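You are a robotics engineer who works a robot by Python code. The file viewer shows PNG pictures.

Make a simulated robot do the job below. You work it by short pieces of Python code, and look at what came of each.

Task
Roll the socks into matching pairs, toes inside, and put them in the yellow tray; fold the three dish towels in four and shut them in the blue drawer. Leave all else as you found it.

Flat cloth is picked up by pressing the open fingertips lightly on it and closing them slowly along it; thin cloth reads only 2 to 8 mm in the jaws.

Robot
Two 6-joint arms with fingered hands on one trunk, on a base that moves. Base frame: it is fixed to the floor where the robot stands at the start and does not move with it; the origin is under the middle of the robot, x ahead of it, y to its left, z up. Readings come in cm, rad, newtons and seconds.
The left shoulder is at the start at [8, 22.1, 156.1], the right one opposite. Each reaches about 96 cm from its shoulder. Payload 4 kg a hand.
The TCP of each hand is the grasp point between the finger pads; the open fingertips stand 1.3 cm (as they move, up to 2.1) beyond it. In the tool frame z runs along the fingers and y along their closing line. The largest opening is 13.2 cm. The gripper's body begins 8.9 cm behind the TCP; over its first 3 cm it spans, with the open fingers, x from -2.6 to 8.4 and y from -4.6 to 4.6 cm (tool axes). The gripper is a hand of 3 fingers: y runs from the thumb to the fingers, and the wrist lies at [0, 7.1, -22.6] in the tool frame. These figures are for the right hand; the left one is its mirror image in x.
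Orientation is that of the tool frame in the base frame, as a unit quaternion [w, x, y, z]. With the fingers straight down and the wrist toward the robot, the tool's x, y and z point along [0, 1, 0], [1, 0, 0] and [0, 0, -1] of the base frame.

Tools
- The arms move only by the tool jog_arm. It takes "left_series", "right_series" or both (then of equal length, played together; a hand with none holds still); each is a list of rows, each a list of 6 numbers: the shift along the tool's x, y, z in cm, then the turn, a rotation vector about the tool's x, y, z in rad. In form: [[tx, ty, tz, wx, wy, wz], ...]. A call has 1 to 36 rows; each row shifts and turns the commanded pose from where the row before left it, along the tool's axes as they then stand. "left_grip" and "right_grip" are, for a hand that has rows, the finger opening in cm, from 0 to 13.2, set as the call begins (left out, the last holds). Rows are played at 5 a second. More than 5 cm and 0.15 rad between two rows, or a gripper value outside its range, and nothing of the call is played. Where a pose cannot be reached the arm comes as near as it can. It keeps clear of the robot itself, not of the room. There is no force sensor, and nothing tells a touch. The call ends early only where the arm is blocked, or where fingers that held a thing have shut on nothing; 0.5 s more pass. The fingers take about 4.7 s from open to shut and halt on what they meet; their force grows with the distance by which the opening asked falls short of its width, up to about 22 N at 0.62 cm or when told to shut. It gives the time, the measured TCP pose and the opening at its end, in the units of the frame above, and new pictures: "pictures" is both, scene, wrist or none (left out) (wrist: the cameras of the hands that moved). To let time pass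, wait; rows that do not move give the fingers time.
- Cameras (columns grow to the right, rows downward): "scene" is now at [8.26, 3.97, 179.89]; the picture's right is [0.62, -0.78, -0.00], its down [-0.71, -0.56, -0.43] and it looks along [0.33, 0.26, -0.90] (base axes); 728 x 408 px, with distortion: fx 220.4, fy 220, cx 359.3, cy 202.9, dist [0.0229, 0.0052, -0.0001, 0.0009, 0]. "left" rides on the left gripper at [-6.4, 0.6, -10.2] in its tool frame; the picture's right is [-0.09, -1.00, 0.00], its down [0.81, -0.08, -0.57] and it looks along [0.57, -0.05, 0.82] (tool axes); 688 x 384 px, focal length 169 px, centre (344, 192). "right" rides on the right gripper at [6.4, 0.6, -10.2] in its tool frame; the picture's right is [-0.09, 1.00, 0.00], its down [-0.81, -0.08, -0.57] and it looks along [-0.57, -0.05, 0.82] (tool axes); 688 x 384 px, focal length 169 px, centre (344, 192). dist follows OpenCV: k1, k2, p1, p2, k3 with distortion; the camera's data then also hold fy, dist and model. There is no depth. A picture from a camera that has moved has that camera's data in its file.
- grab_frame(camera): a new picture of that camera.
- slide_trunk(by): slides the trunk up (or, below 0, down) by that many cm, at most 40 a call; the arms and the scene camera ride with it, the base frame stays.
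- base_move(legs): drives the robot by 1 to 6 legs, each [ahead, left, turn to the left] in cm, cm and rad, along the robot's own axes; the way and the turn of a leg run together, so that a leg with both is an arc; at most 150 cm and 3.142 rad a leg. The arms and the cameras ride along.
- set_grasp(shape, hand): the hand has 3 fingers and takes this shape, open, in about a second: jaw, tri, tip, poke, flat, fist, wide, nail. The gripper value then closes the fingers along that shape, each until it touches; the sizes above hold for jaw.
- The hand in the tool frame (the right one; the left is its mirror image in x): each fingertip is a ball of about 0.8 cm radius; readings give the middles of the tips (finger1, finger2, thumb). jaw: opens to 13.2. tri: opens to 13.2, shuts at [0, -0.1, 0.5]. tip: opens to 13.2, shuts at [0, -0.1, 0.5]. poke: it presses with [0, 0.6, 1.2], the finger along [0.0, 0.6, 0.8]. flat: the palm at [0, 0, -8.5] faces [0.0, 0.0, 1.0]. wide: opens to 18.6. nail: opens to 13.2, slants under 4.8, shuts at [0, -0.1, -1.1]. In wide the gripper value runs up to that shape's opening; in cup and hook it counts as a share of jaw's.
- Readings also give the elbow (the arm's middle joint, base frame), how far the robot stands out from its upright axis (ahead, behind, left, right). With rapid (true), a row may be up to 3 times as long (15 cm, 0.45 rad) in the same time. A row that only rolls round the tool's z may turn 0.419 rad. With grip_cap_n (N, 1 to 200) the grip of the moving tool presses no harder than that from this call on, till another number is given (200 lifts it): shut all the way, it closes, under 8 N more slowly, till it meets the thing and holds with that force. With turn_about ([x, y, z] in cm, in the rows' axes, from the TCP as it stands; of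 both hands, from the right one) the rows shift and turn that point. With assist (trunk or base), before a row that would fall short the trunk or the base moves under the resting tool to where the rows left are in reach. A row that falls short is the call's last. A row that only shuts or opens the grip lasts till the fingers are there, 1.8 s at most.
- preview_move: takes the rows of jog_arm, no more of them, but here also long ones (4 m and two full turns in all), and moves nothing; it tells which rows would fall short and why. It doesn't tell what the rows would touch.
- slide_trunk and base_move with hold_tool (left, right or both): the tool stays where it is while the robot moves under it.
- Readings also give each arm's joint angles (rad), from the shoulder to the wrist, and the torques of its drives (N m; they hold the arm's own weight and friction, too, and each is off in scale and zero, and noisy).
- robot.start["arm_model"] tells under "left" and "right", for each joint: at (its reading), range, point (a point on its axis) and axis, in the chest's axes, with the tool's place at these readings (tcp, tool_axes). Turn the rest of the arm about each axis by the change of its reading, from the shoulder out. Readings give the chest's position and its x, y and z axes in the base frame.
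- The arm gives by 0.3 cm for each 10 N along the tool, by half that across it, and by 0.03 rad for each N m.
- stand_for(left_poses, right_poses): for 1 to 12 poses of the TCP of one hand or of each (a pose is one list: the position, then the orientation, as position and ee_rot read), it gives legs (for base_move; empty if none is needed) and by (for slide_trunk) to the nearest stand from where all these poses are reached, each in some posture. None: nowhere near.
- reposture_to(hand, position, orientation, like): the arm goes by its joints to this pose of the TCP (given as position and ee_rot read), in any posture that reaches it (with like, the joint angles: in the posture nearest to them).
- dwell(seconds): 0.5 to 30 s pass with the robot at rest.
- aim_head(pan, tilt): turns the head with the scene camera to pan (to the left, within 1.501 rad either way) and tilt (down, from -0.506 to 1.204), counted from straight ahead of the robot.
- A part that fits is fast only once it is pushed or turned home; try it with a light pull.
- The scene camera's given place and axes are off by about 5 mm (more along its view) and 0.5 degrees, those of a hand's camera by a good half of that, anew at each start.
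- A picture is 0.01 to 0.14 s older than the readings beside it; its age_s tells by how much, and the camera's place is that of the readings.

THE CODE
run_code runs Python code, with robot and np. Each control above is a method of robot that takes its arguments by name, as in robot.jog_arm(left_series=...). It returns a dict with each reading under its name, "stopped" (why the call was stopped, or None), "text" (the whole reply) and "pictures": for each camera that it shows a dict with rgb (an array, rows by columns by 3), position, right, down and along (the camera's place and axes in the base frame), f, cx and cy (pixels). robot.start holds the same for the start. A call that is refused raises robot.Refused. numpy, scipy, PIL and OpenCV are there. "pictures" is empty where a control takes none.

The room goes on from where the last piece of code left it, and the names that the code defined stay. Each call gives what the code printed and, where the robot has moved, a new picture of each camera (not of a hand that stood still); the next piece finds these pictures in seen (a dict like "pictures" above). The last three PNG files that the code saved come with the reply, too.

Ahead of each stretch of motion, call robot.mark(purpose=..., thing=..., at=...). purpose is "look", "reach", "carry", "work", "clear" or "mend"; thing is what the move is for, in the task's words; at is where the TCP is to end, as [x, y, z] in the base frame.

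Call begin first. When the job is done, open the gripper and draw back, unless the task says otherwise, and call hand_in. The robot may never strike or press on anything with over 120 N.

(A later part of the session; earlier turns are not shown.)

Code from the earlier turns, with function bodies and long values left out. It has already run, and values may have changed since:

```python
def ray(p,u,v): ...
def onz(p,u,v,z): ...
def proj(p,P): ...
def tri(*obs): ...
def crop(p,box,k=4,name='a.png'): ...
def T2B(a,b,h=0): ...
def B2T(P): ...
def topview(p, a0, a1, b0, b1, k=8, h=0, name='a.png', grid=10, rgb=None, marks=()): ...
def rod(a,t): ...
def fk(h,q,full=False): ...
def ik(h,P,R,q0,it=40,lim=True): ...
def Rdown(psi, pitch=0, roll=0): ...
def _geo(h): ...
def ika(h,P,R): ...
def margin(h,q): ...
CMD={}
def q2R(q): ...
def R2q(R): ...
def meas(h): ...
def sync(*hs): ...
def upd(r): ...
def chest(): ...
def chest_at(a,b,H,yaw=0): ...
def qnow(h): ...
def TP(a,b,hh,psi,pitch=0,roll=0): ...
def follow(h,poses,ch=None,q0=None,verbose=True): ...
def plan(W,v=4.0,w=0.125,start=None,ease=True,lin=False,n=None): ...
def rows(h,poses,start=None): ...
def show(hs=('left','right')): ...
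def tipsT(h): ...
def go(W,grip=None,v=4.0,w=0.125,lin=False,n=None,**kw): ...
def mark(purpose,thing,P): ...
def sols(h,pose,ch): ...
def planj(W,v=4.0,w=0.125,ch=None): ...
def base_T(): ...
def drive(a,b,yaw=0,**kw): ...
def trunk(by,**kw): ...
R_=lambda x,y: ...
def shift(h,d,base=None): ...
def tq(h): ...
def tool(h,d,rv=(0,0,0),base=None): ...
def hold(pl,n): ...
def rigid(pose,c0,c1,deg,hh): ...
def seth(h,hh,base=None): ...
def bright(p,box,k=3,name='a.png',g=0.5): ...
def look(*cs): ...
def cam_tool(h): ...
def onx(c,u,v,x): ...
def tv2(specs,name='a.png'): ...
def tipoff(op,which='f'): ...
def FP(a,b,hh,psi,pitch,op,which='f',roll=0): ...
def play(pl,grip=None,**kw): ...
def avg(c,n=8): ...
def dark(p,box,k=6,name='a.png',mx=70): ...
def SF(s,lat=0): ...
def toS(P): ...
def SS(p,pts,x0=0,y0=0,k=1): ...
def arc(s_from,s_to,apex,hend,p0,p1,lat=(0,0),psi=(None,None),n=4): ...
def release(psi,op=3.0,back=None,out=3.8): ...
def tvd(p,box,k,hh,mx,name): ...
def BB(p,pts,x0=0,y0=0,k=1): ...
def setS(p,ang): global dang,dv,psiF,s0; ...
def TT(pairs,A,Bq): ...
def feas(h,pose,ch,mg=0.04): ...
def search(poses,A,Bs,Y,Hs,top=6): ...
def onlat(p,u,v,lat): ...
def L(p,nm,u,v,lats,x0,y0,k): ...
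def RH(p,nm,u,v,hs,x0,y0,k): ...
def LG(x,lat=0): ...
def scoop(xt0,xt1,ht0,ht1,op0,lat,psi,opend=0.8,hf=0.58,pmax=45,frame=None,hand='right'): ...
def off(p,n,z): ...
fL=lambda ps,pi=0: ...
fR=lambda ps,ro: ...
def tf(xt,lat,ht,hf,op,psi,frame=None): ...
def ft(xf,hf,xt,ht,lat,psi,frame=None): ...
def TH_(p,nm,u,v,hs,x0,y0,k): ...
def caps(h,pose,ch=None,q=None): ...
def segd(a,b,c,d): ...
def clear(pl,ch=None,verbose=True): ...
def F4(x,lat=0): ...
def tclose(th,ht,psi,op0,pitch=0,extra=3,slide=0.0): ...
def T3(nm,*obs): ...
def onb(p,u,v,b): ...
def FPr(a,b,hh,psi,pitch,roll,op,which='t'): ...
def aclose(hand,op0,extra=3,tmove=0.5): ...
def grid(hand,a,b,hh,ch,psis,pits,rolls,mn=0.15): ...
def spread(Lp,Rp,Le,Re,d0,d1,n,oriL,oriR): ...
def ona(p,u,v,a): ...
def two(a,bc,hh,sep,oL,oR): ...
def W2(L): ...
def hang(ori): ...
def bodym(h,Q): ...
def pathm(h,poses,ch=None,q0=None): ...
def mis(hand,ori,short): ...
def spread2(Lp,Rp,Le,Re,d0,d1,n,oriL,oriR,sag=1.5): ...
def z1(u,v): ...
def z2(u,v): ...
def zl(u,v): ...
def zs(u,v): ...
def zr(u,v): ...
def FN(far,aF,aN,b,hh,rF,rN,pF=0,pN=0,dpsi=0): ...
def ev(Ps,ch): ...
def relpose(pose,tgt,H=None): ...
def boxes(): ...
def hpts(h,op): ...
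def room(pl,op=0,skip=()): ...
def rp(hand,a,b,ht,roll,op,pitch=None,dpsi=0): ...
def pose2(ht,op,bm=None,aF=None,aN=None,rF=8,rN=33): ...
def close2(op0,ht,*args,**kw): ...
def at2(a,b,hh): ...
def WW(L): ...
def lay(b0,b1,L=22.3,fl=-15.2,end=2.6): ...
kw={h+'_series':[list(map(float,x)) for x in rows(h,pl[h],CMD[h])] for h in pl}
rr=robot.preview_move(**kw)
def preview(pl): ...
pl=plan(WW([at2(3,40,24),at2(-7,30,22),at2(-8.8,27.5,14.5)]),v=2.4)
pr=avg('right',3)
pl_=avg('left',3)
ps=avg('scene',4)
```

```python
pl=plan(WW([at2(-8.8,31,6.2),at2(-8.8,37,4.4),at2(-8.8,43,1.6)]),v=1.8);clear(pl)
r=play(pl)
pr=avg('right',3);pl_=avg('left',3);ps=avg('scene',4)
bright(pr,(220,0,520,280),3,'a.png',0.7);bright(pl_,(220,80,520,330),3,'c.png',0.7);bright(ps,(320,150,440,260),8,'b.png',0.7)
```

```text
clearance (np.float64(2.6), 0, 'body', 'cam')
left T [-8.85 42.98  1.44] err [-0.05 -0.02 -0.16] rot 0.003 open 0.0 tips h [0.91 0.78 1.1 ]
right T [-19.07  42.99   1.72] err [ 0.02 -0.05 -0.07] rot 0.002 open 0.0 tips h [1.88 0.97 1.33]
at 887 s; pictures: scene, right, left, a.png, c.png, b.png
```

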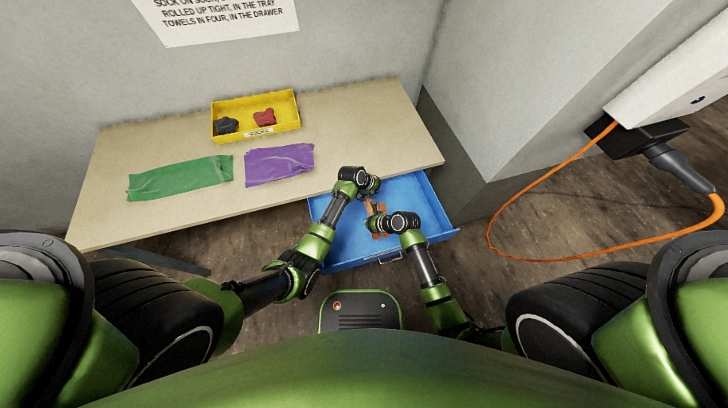

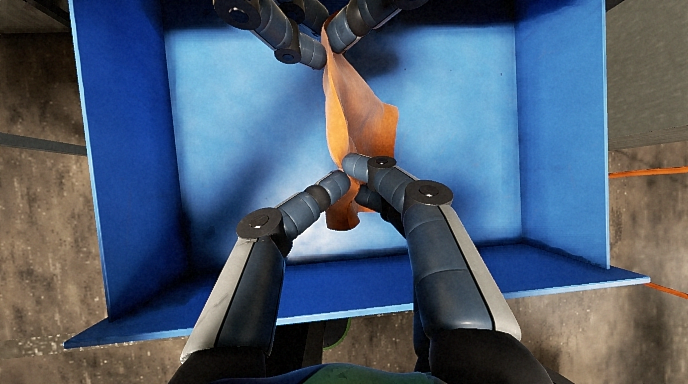

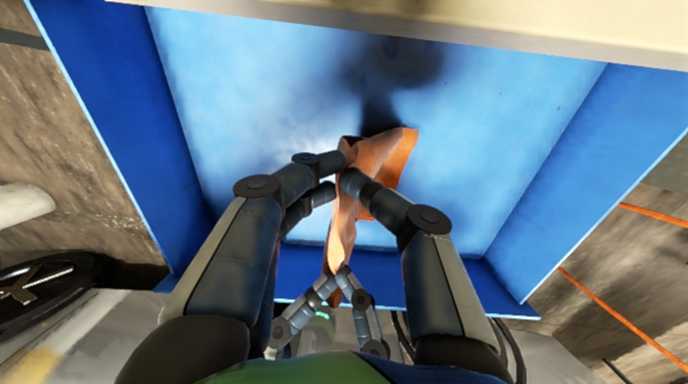

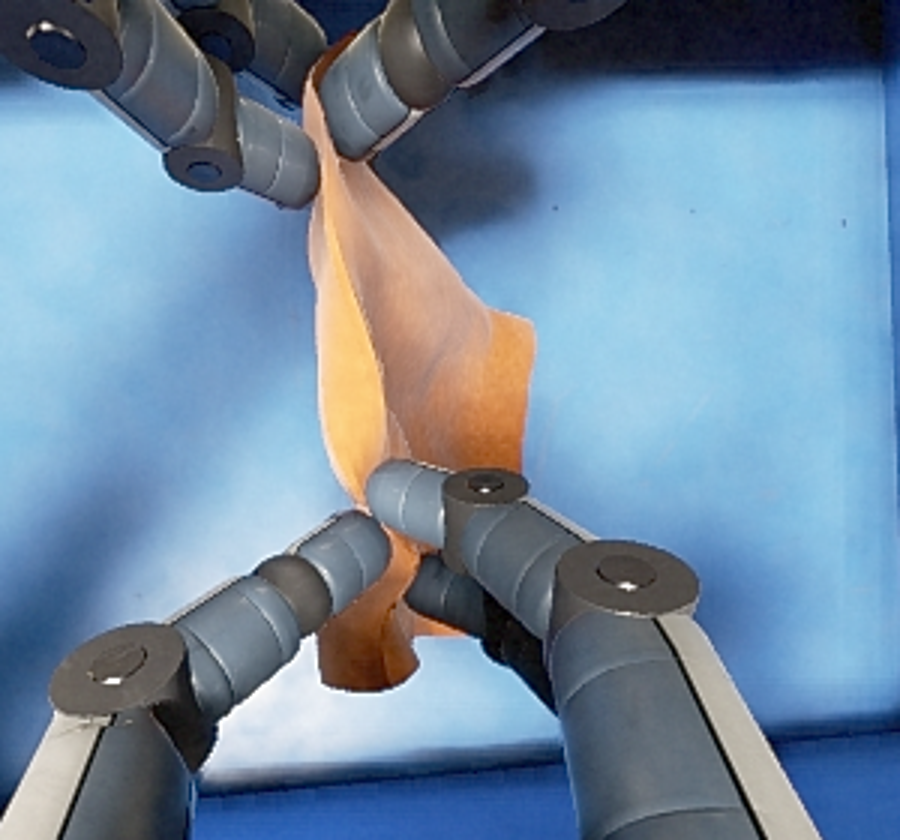

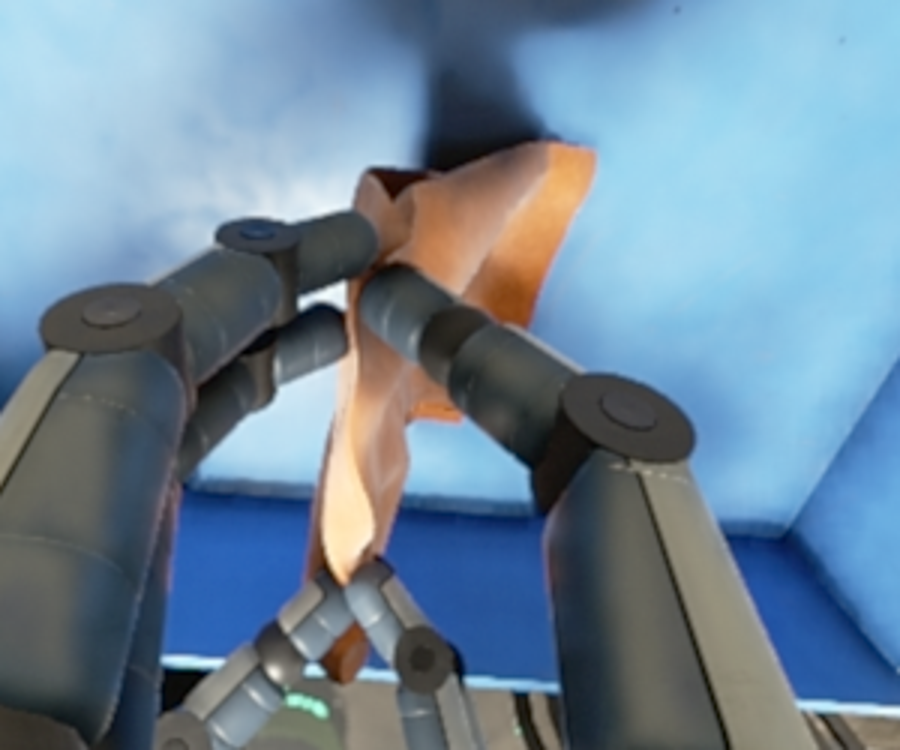

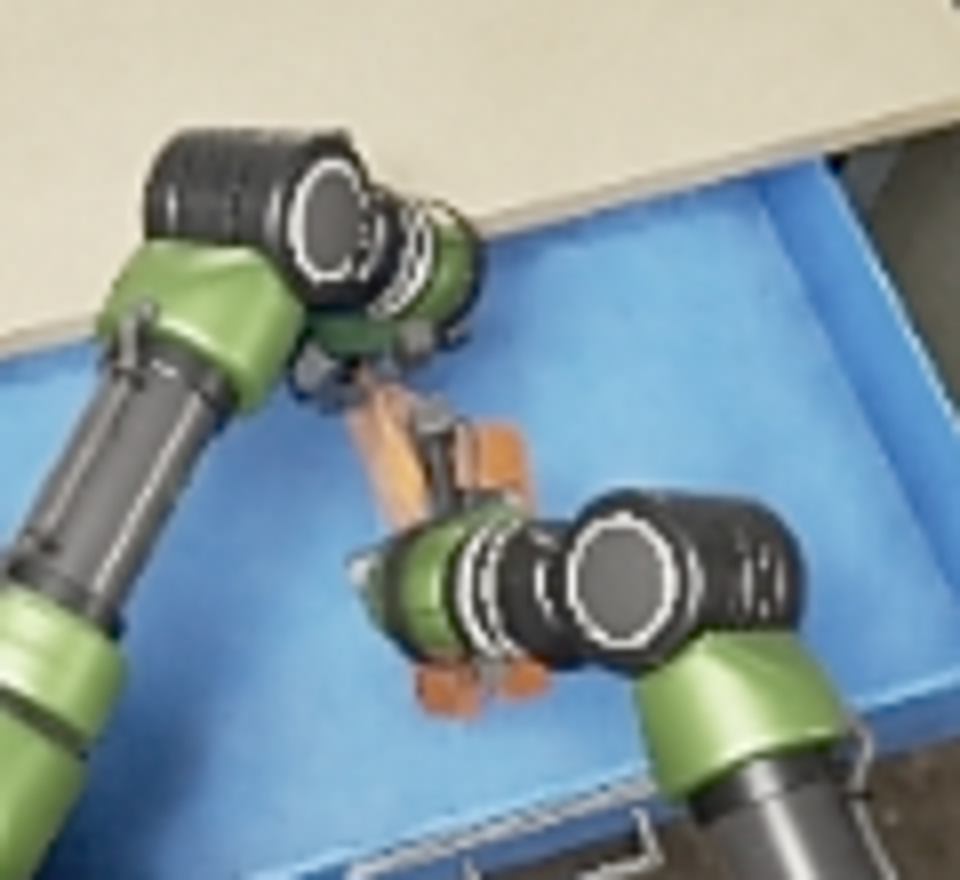

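```python
pl=plan(WW([at2(-8.8,49.5,-3.2),at2(-8.8,55.5,-8.6),at2(-8.8,59.3,-12.4)]),v=1.8);clear(pl);print(room(pl,0,skip=[('tip','floor'),('kn','floor'),('th','floor')]),room({h:pl[h][-1:] for h in pl},3,skip=[('tip','floor'),('kn','floor'),('th','floor')]))
r=play(pl)
pr=avg('right',3);pl_=avg('left',3);ps=avg('scene',4)
bright(pr,(240,0,640,280),3,'a.png',0.7);bright(pl_,(240,60,640,330),3,'c.png',0.7);tv2([(ps,(-35,2,28,72),20,-14.5,0.7)],'b.png')
```

```text
clearance (np.float64(2.6), 0, 'body', 'cam')
[('left', (1.9, 12, 'cam', 'top')), ('right', (1.6, 12, 'body', 'panel'))] [('left', (1.9, 0, 'cam', 'top')), ('right', (1.6, 0, 'body', 'panel'))]
left T [ -8.81  59.32 -12.54] err [-0.01  0.02 -0.14] rot 0.002 open 0.0 tips h [-13.07 -13.2  -12.88]
right T [-19.07  59.25 -12.28] err [ 0.01 -0.09 -0.07] rot 0.003 open 0.0 tips h [-12.12 -13.03 -12.67]
at 890 s; pictures: scene, right, left, a.png, c.png, b.png
```

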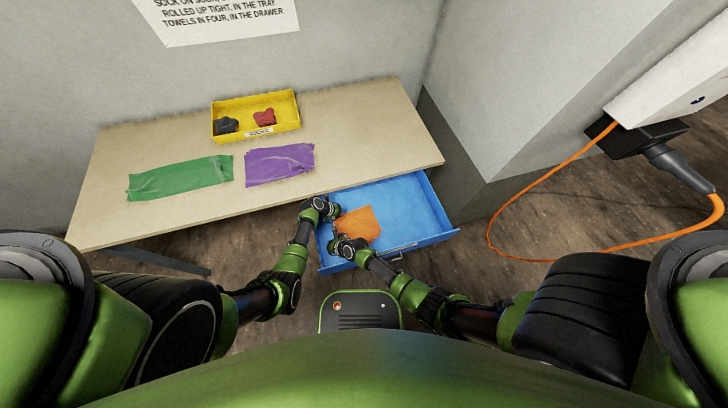

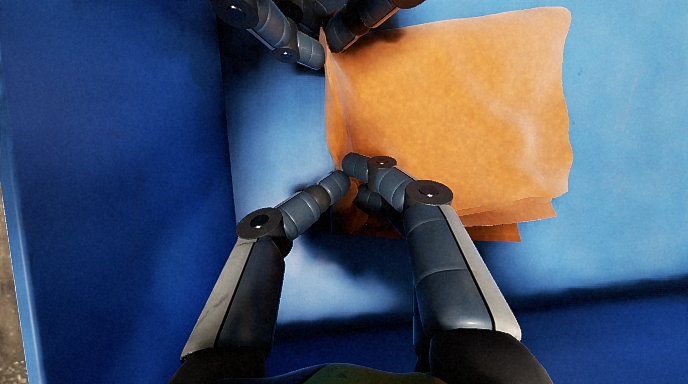

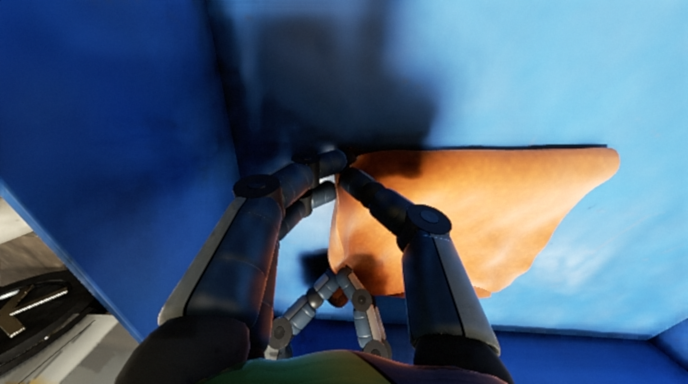

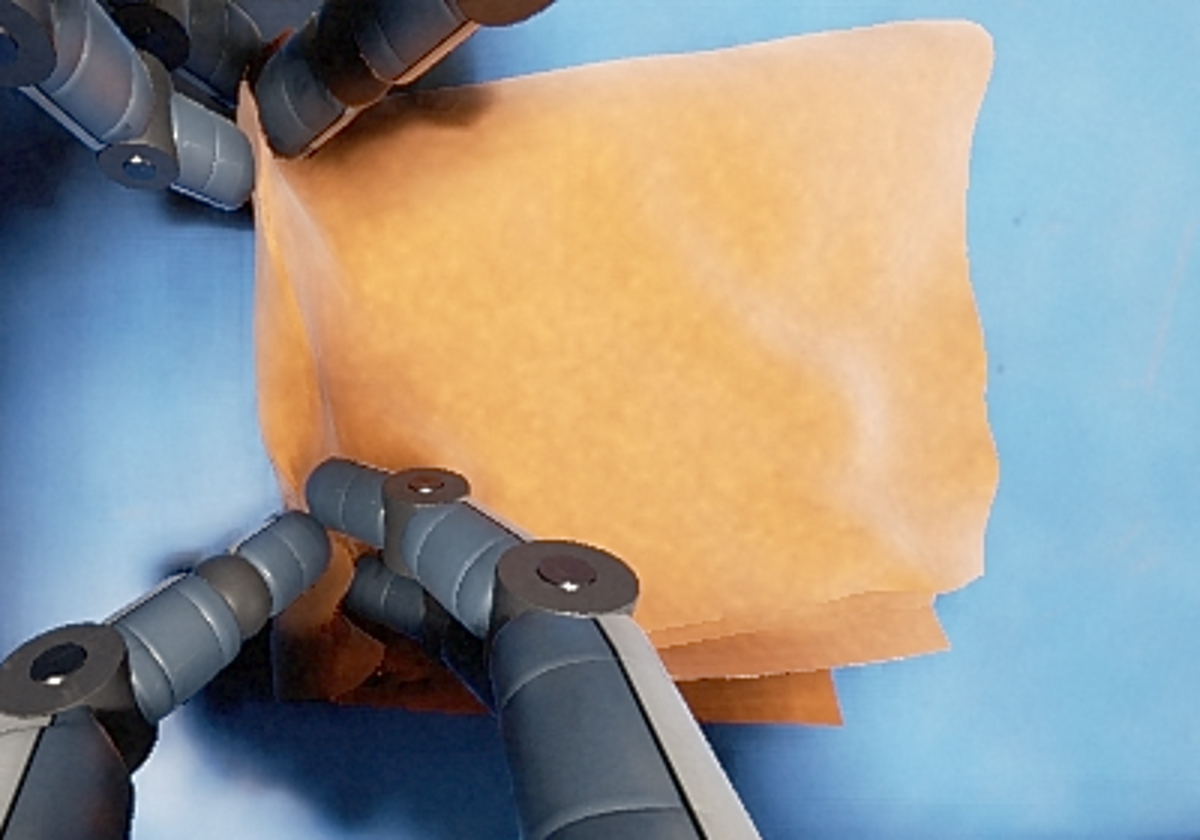

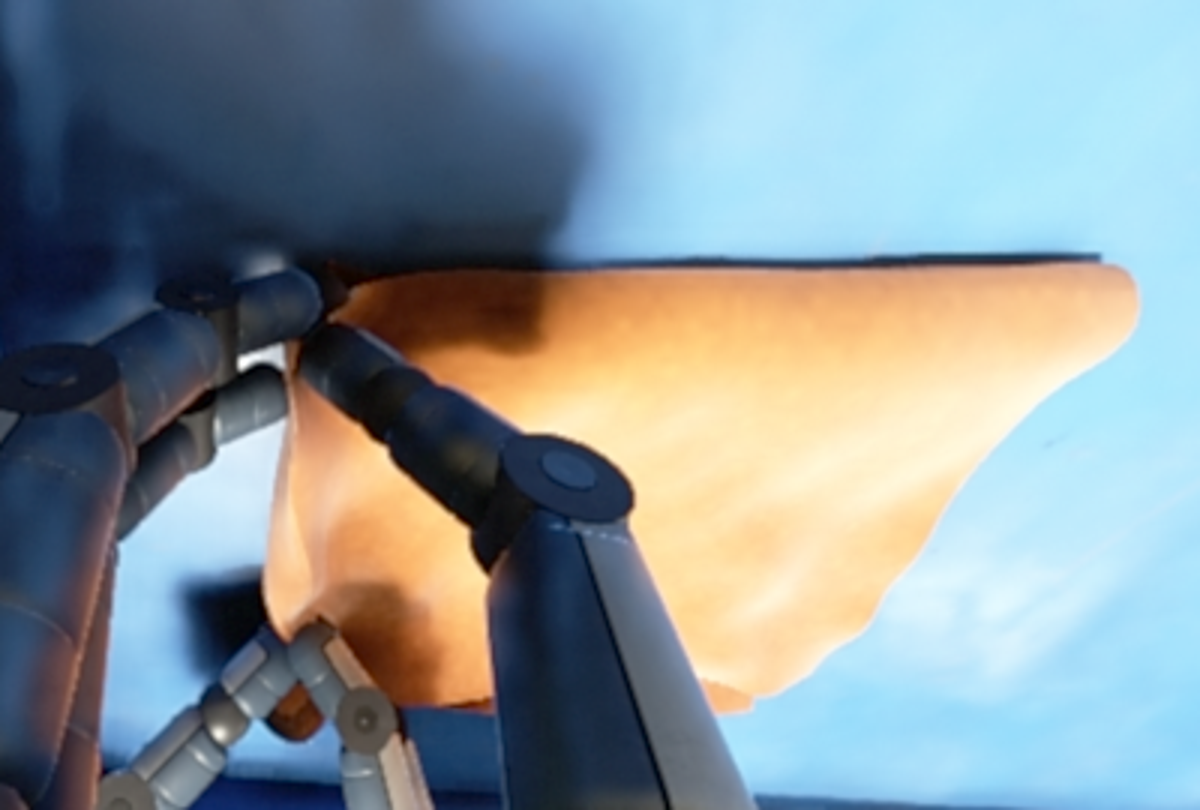

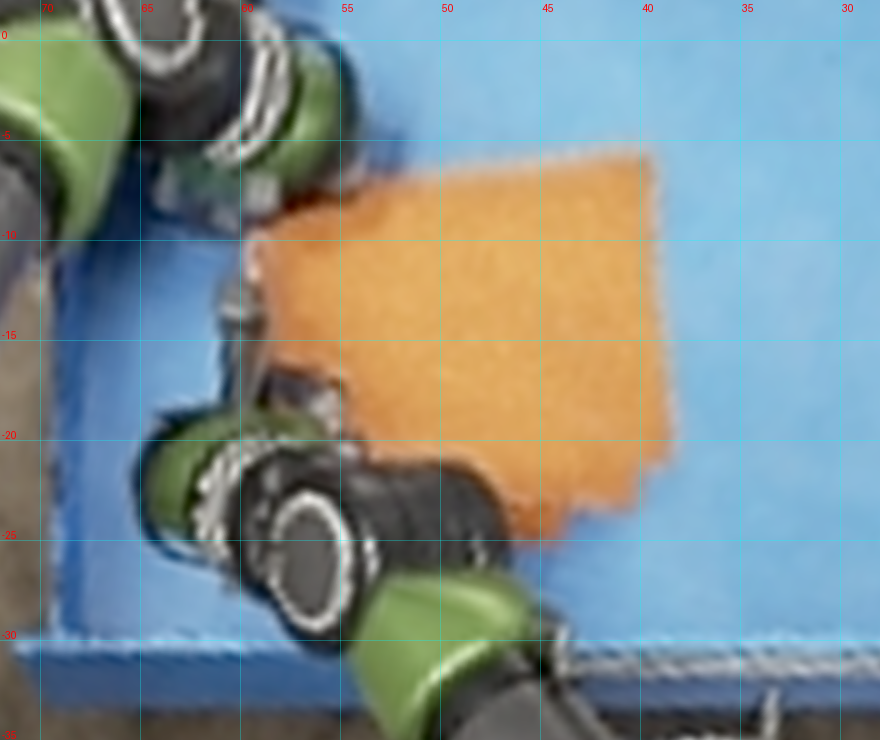

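```python
mark('clear','orange dish towel',at2(-8.8,58,2)['left'])
pl=plan(WW([at2(-8.8,60.0,-12.9),at2(-8.8,60.2,-12.0),at2(-8.8,59.8,-8),at2(-8.8,58,2)]),v=[0.25,0.5,1.8,3]);print(room(pl,2.6,skip=[('tip','floor'),('kn','floor'),('th','floor')]));clear(pl)
r=play(pl,grip={'left':2.6,'right':2.6})
pr=avg('right',5);pl_=avg('left',5);ps=avg('scene',6)
bright(pr,(280,40,520,260),5,'a.png',0.8);tv2([(pr,(-32,0,32,68),22,-14.5,0.8),(pl_,(-32,0,32,68),22,-14.5,0.8)],'c.png');tv2([(ps,(-35,2,28,72),20,-14.5,0.7)],'b.png')
```

```text
[('left', (1.6, 5, 'kn', 'sideL')), ('right', (1.0, 5, 'th', 'sideL'))]
clearance (np.float64(2.6), 0, 'body', 'cam')
left T [-8.83 58.03  1.83] err [-0.03  0.03 -0.17] rot 0.002 open 2.68 tips h [1.6  1.23 1.34]
right T [-19.12  57.99   2.06] err [-0.04 -0.05 -0.13] rot 0.000 open 2.57 tips h [2.54 1.19 1.51]
at 893 s; pictures: scene, right, left, a.png, c.png, b.png
```

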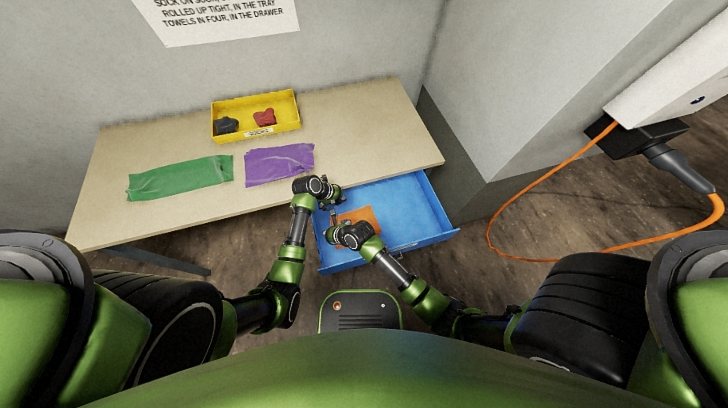

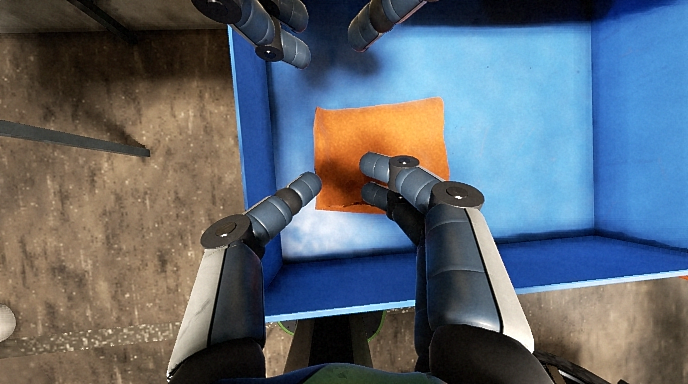

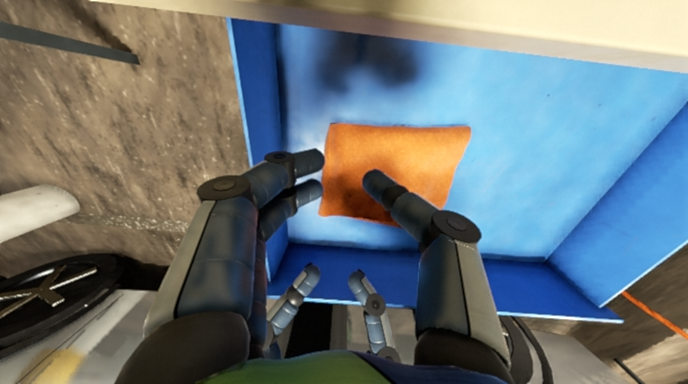

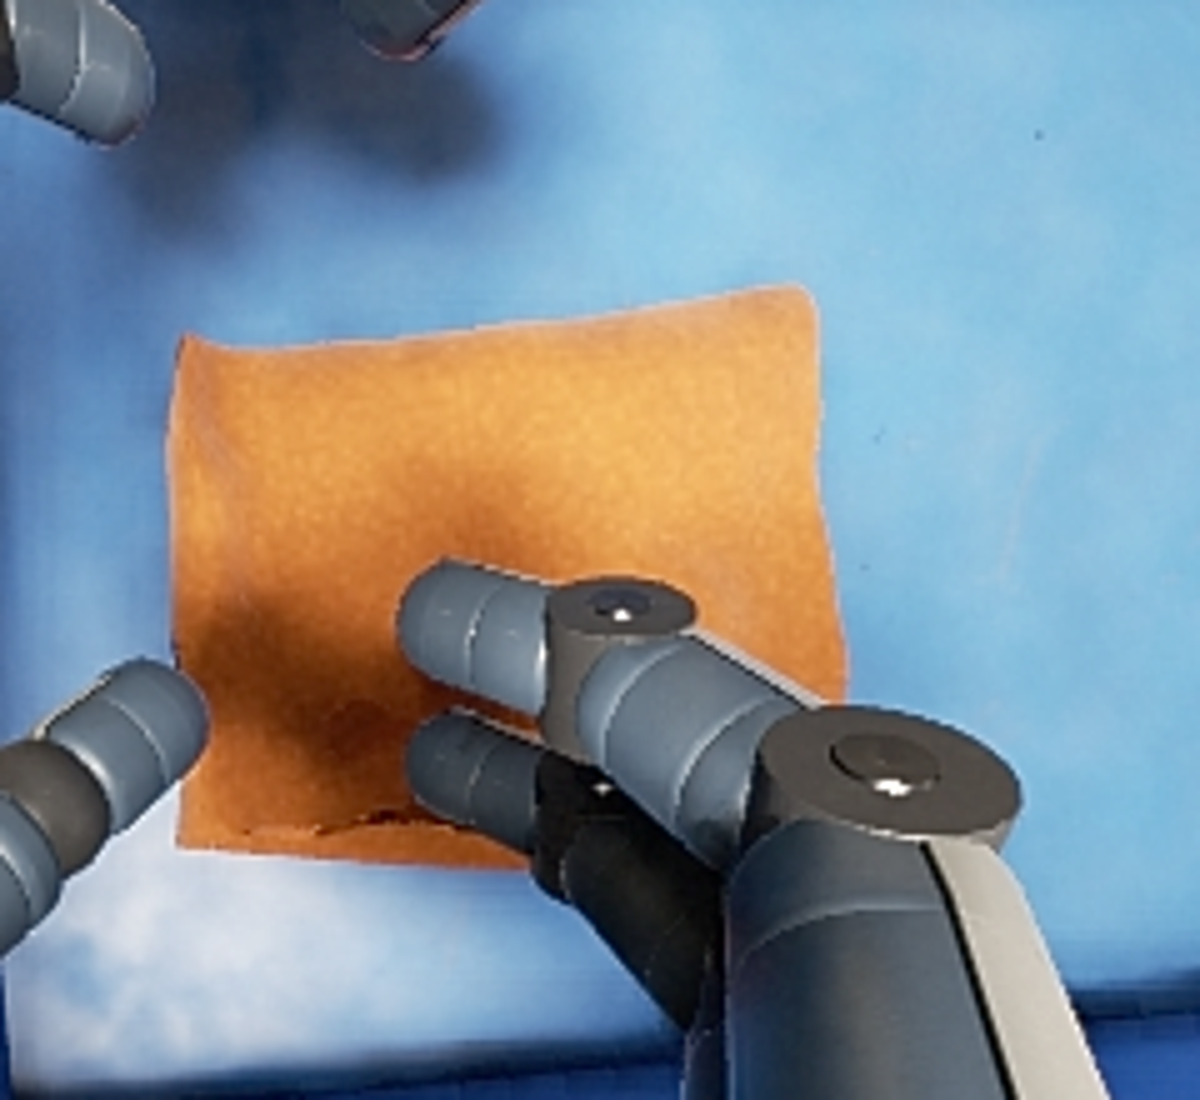

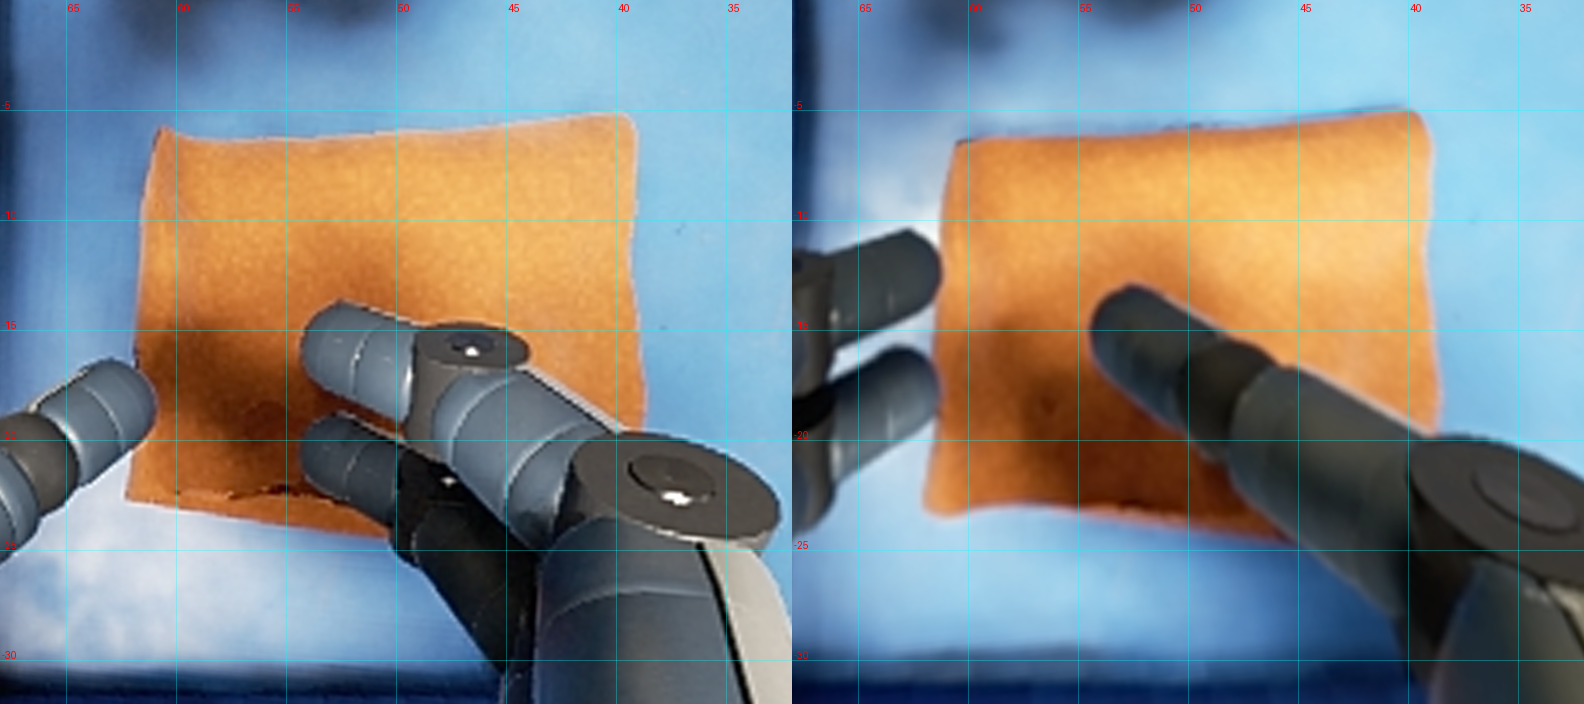

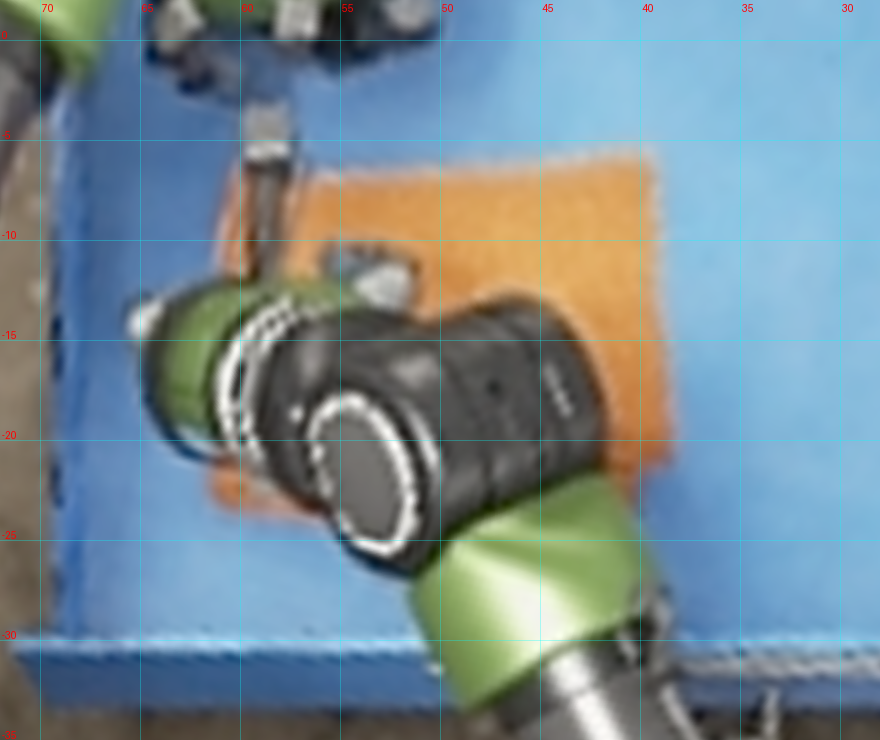

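```python
res=[]
for ba in (-28,-32,-36,-40):
    for bb in (124,128,132,136):
      for H in (136,140,144):
        ch=chest_at(ba,bb,H,-0.28)
        m,c=ev([pose2(ht,4.5,122.2,31.6,19.8,8,30) for ht in (0.4,9)]+[pose2(24-(157-H),0,122.2,31.6,19.8,8,30)],ch)
        res.append((round(float(m),2),float(c),ba,bb,H))
for H in (136,140,144): print(sorted([x for x in res if x[1]>2.5 and x[4]==H],reverse=True)[:4])
```

```text
[(0.5, 3.5, -36, 136, 136), (0.48, 3.6, -32, 136, 136), (0.45, 3.3, -40, 136, 136), (0.44, 2.9, -32, 132, 136)]
[(0.57, 3.6, -32, 136, 140), (0.57, 2.8, -36, 132, 140), (0.54, 3.6, -36, 136, 140), (0.53, 3.1, -32, 132, 140)]
[(0.6, 3.6, -32, 136, 144), (0.58, 3.2, -32, 132, 144), (0.49, 3.0, -36, 132, 144), (0.37, 3.6, -36, 136, 144)]
at 893 s; pictures: none, as the robot has not moved
```

```python
stand=(-34,132,-0.28);bm=122.2;aF=31.6;aN=19.8
pre=pose2(9,4.5,bm,aF,aN,8,30);rel={h:relpose(pre[h],stand) for h in pre}
pl=plan({h:[shift(h,[2,-1.5,5]),rel[h]] for h in rel},v=3);print(pathm('left',pl['left']),pathm('right',pl['right']),room(pl,4.5));clear(pl)
mark('reach','green dish towel',pose2(0.5,4.5,bm,aF,aN,8,30)['left'])
r=play(pl,grip={'left':4.5,'right':4.5})
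pr=avg('right',5);tv2([(pr,(-32,0,32,68),30,-14.5,0.8)],'a.png')
r=drive(*stand);show();print(r['stopped'])
pr=avg('right',4);ps=avg('scene',6);pl_=avg('left',4)
tv2([(pr,(8,42,92,148),14,0.3,0.55),(pl_,(8,42,92,148),14,0.3,0.55)],'c.png')
tv2([(ps,(8,42,92,148),18,0.3,0.6)],'b.png')
```

```text
(0.58, 7.3, 0.13) (0.69, 2.9, 0.09) [('left', (7.6, 0, 'tip', 'top')), ('right', (9.6, 0, 'tip', 'sideL'))]
clearance (np.float64(2.6), 0, 'body', 'cam')
left T [ 3.74 51.24  9.37] err [-0.06  0.04 -0.08] rot 0.003 open 4.52 tips h [9.08 8.79 8.89]
right T [-8.3  51.16  9.6 ] err [-0.14 -0.01 -0.02] rot 0.003 open 4.42 tips h [10.05  8.97  8.99]
base [-33.61 132.07  -0.28]
left T [ 31.92 122.32   9.34] err [0. 0. 0.] rot 0.000 open 4.52 tips h [9.04 8.76 8.87]
right T [ 19.96 122.24   9.52] err [0. 0. 0.] rot 0.000 open 4.42 tips h [9.98 8.89 8.9 ]
None
at 899 s; pictures: scene, right, left, a.png, c.png, b.png
```

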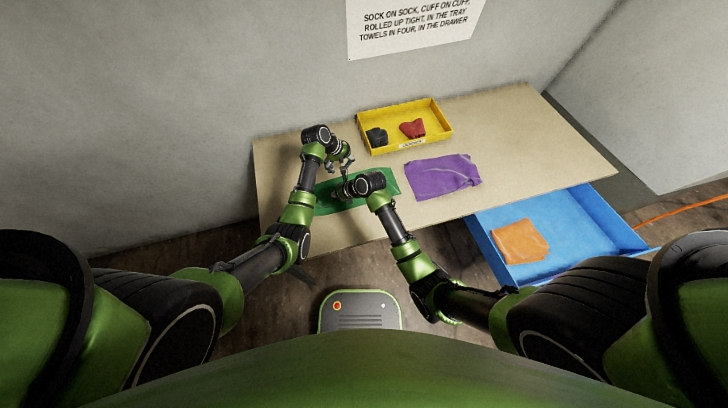

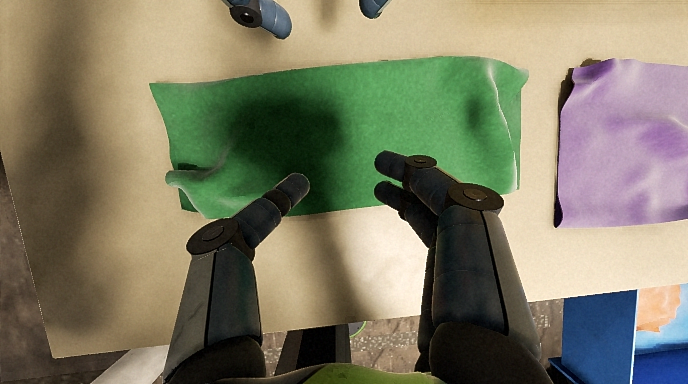

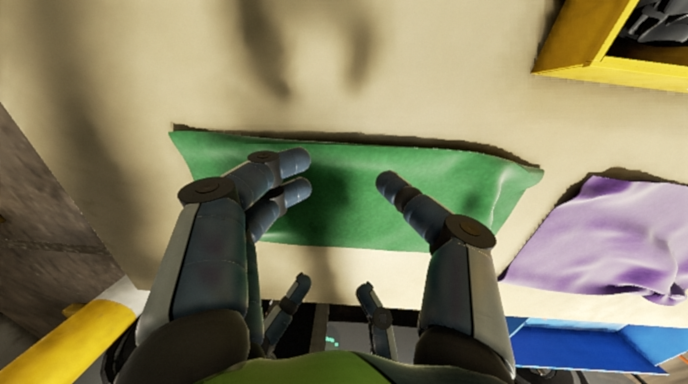

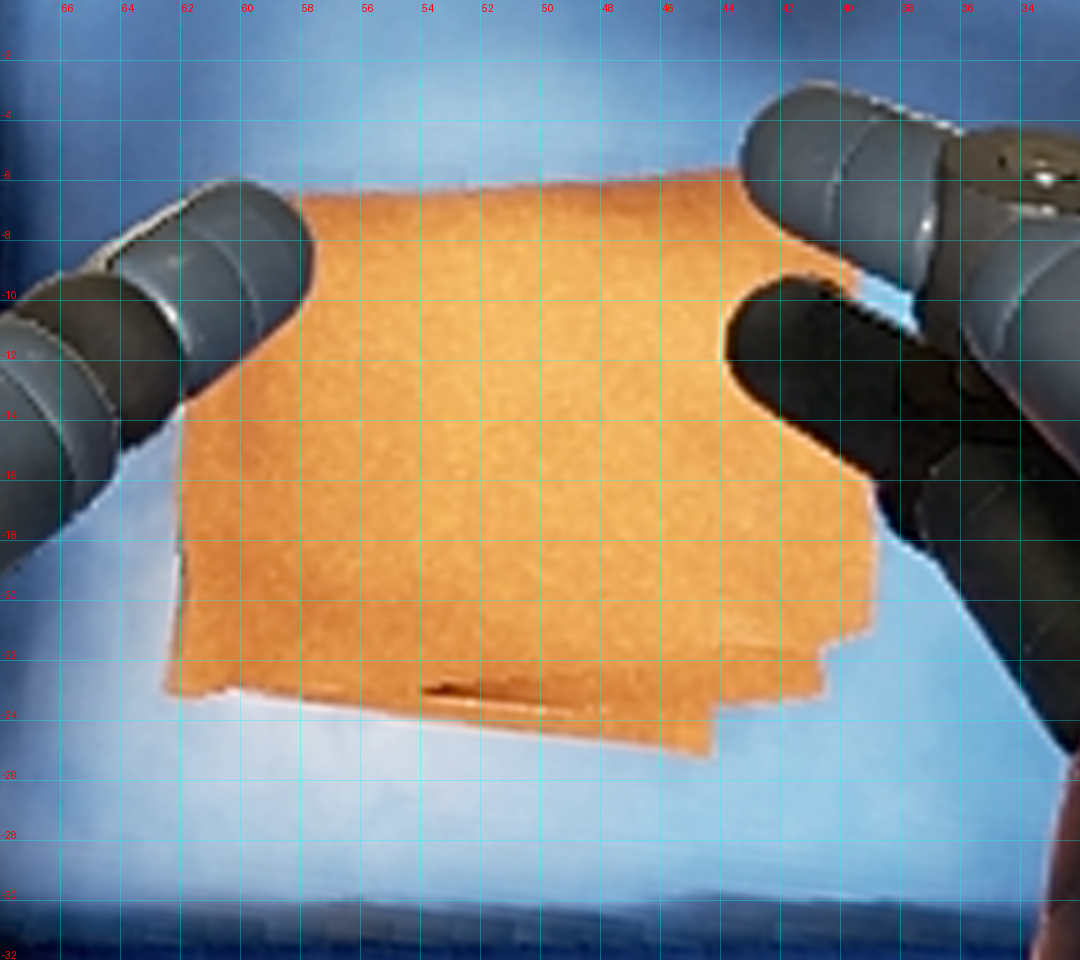

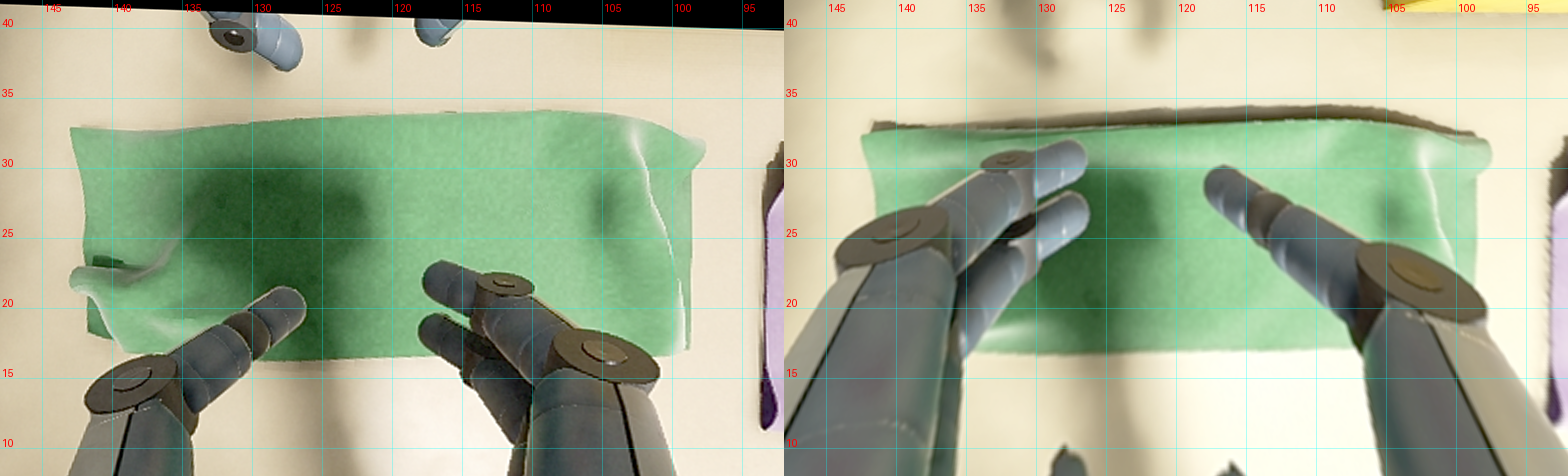

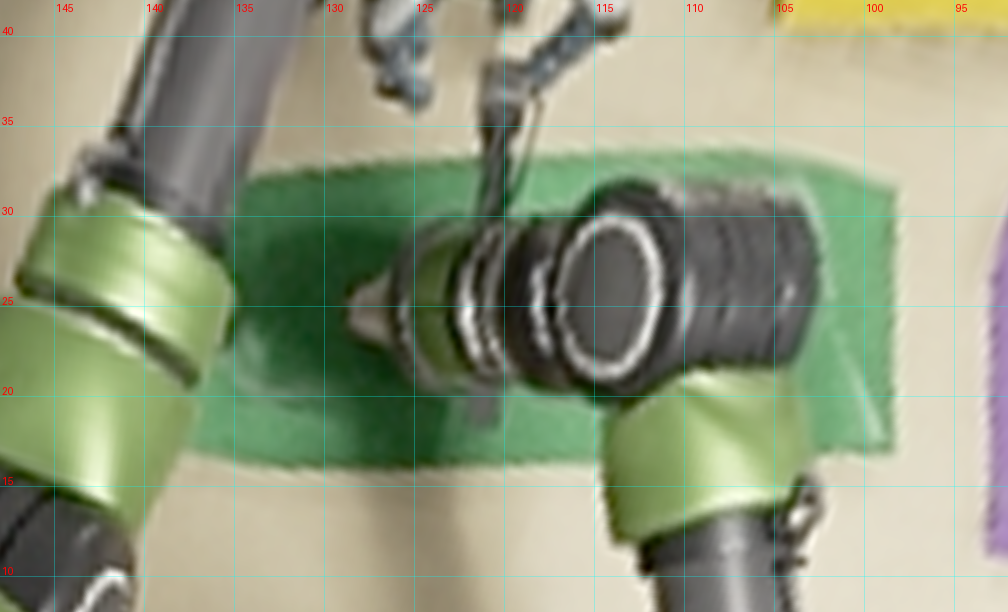

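```python
bm=122.0;aF=30.8;aN=19.7
A=[pose2(3.4,4.5,bm,aF,aN,8,30),pose2(0.5,4.5,bm,aF,aN,8,30)]
pl=plan(WW(A),v=[2,0.8]);print(pathm('left',pl['left']),pathm('right',pl['right']));clear(pl)
r=play(pl);print(tipsT('left'),tipsT('right'))
mark('work','green dish towel',TP(aF,bm,25,90,0,-8))
r=play(close2(4.5,0.45,bm,aF,aN,8,30),grip={'left':0,'right':0},grip_cap_n=14)
p0=avg('right',2);bright(p0,(150,0,550,280),3,'b.png',0.55)
r=go({h:[shift(h,[0,0,1.5]),shift(h,[0,0,7])] for h in ('left','right')},v=[0.6,1.6])
pr=avg('right',3);pl_=avg('left',3)
bright(pr,(130,0,560,280),3,'a.png',0.55);bright(pl_,(130,60,560,330),3,'c.png',0.55)
```

```text
(0.67, 19.8, 0.05) (0.76, 7.7, 0.05)
clearance (np.float64(2.9), 3, 'body', 'cam')
left T [ 30.71 121.97   1.15] err [-0.03 -0.07  0.09] rot 0.002 open 4.55 tips h [0.87 0.58 0.66]
right T [ 19.43 121.96   1.36] err [-0.04 -0.03  0.15] rot 0.003 open 4.45 tips h [1.81 0.73 0.71]
[[ 31.96 124.99   0.87]
 [ 29.59 124.98   0.58]
 [ 30.74 118.71   0.66]] [[ 20.72 118.89   1.81]
 [ 18.68 118.81   0.73]
 [ 19.68 125.07   0.71]]
left T [ 30.69 121.92   1.21] err [-0.06 -0.12  0.2 ] rot 0.002 open 0.0 tips h [0.81 0.59 0.73]
right T [ 19.52 121.89   1.42] err [ 0.04 -0.11  0.26] rot 0.006 open 0.0 tips h [1.6  0.61 1.06]
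left T [ 30.69 121.92   7.99] err [-0.06 -0.12 -0.02] rot 0.004 open 0.0 tips h [7.59 7.39 7.53]
right T [ 19.48 121.86   8.13] err [ 0.   -0.13 -0.03] rot 0.003 open 0.0 tips h [8.31 7.22 7.77]
at 908 s; pictures: scene, right, left, b.png, a.png, c.png
```

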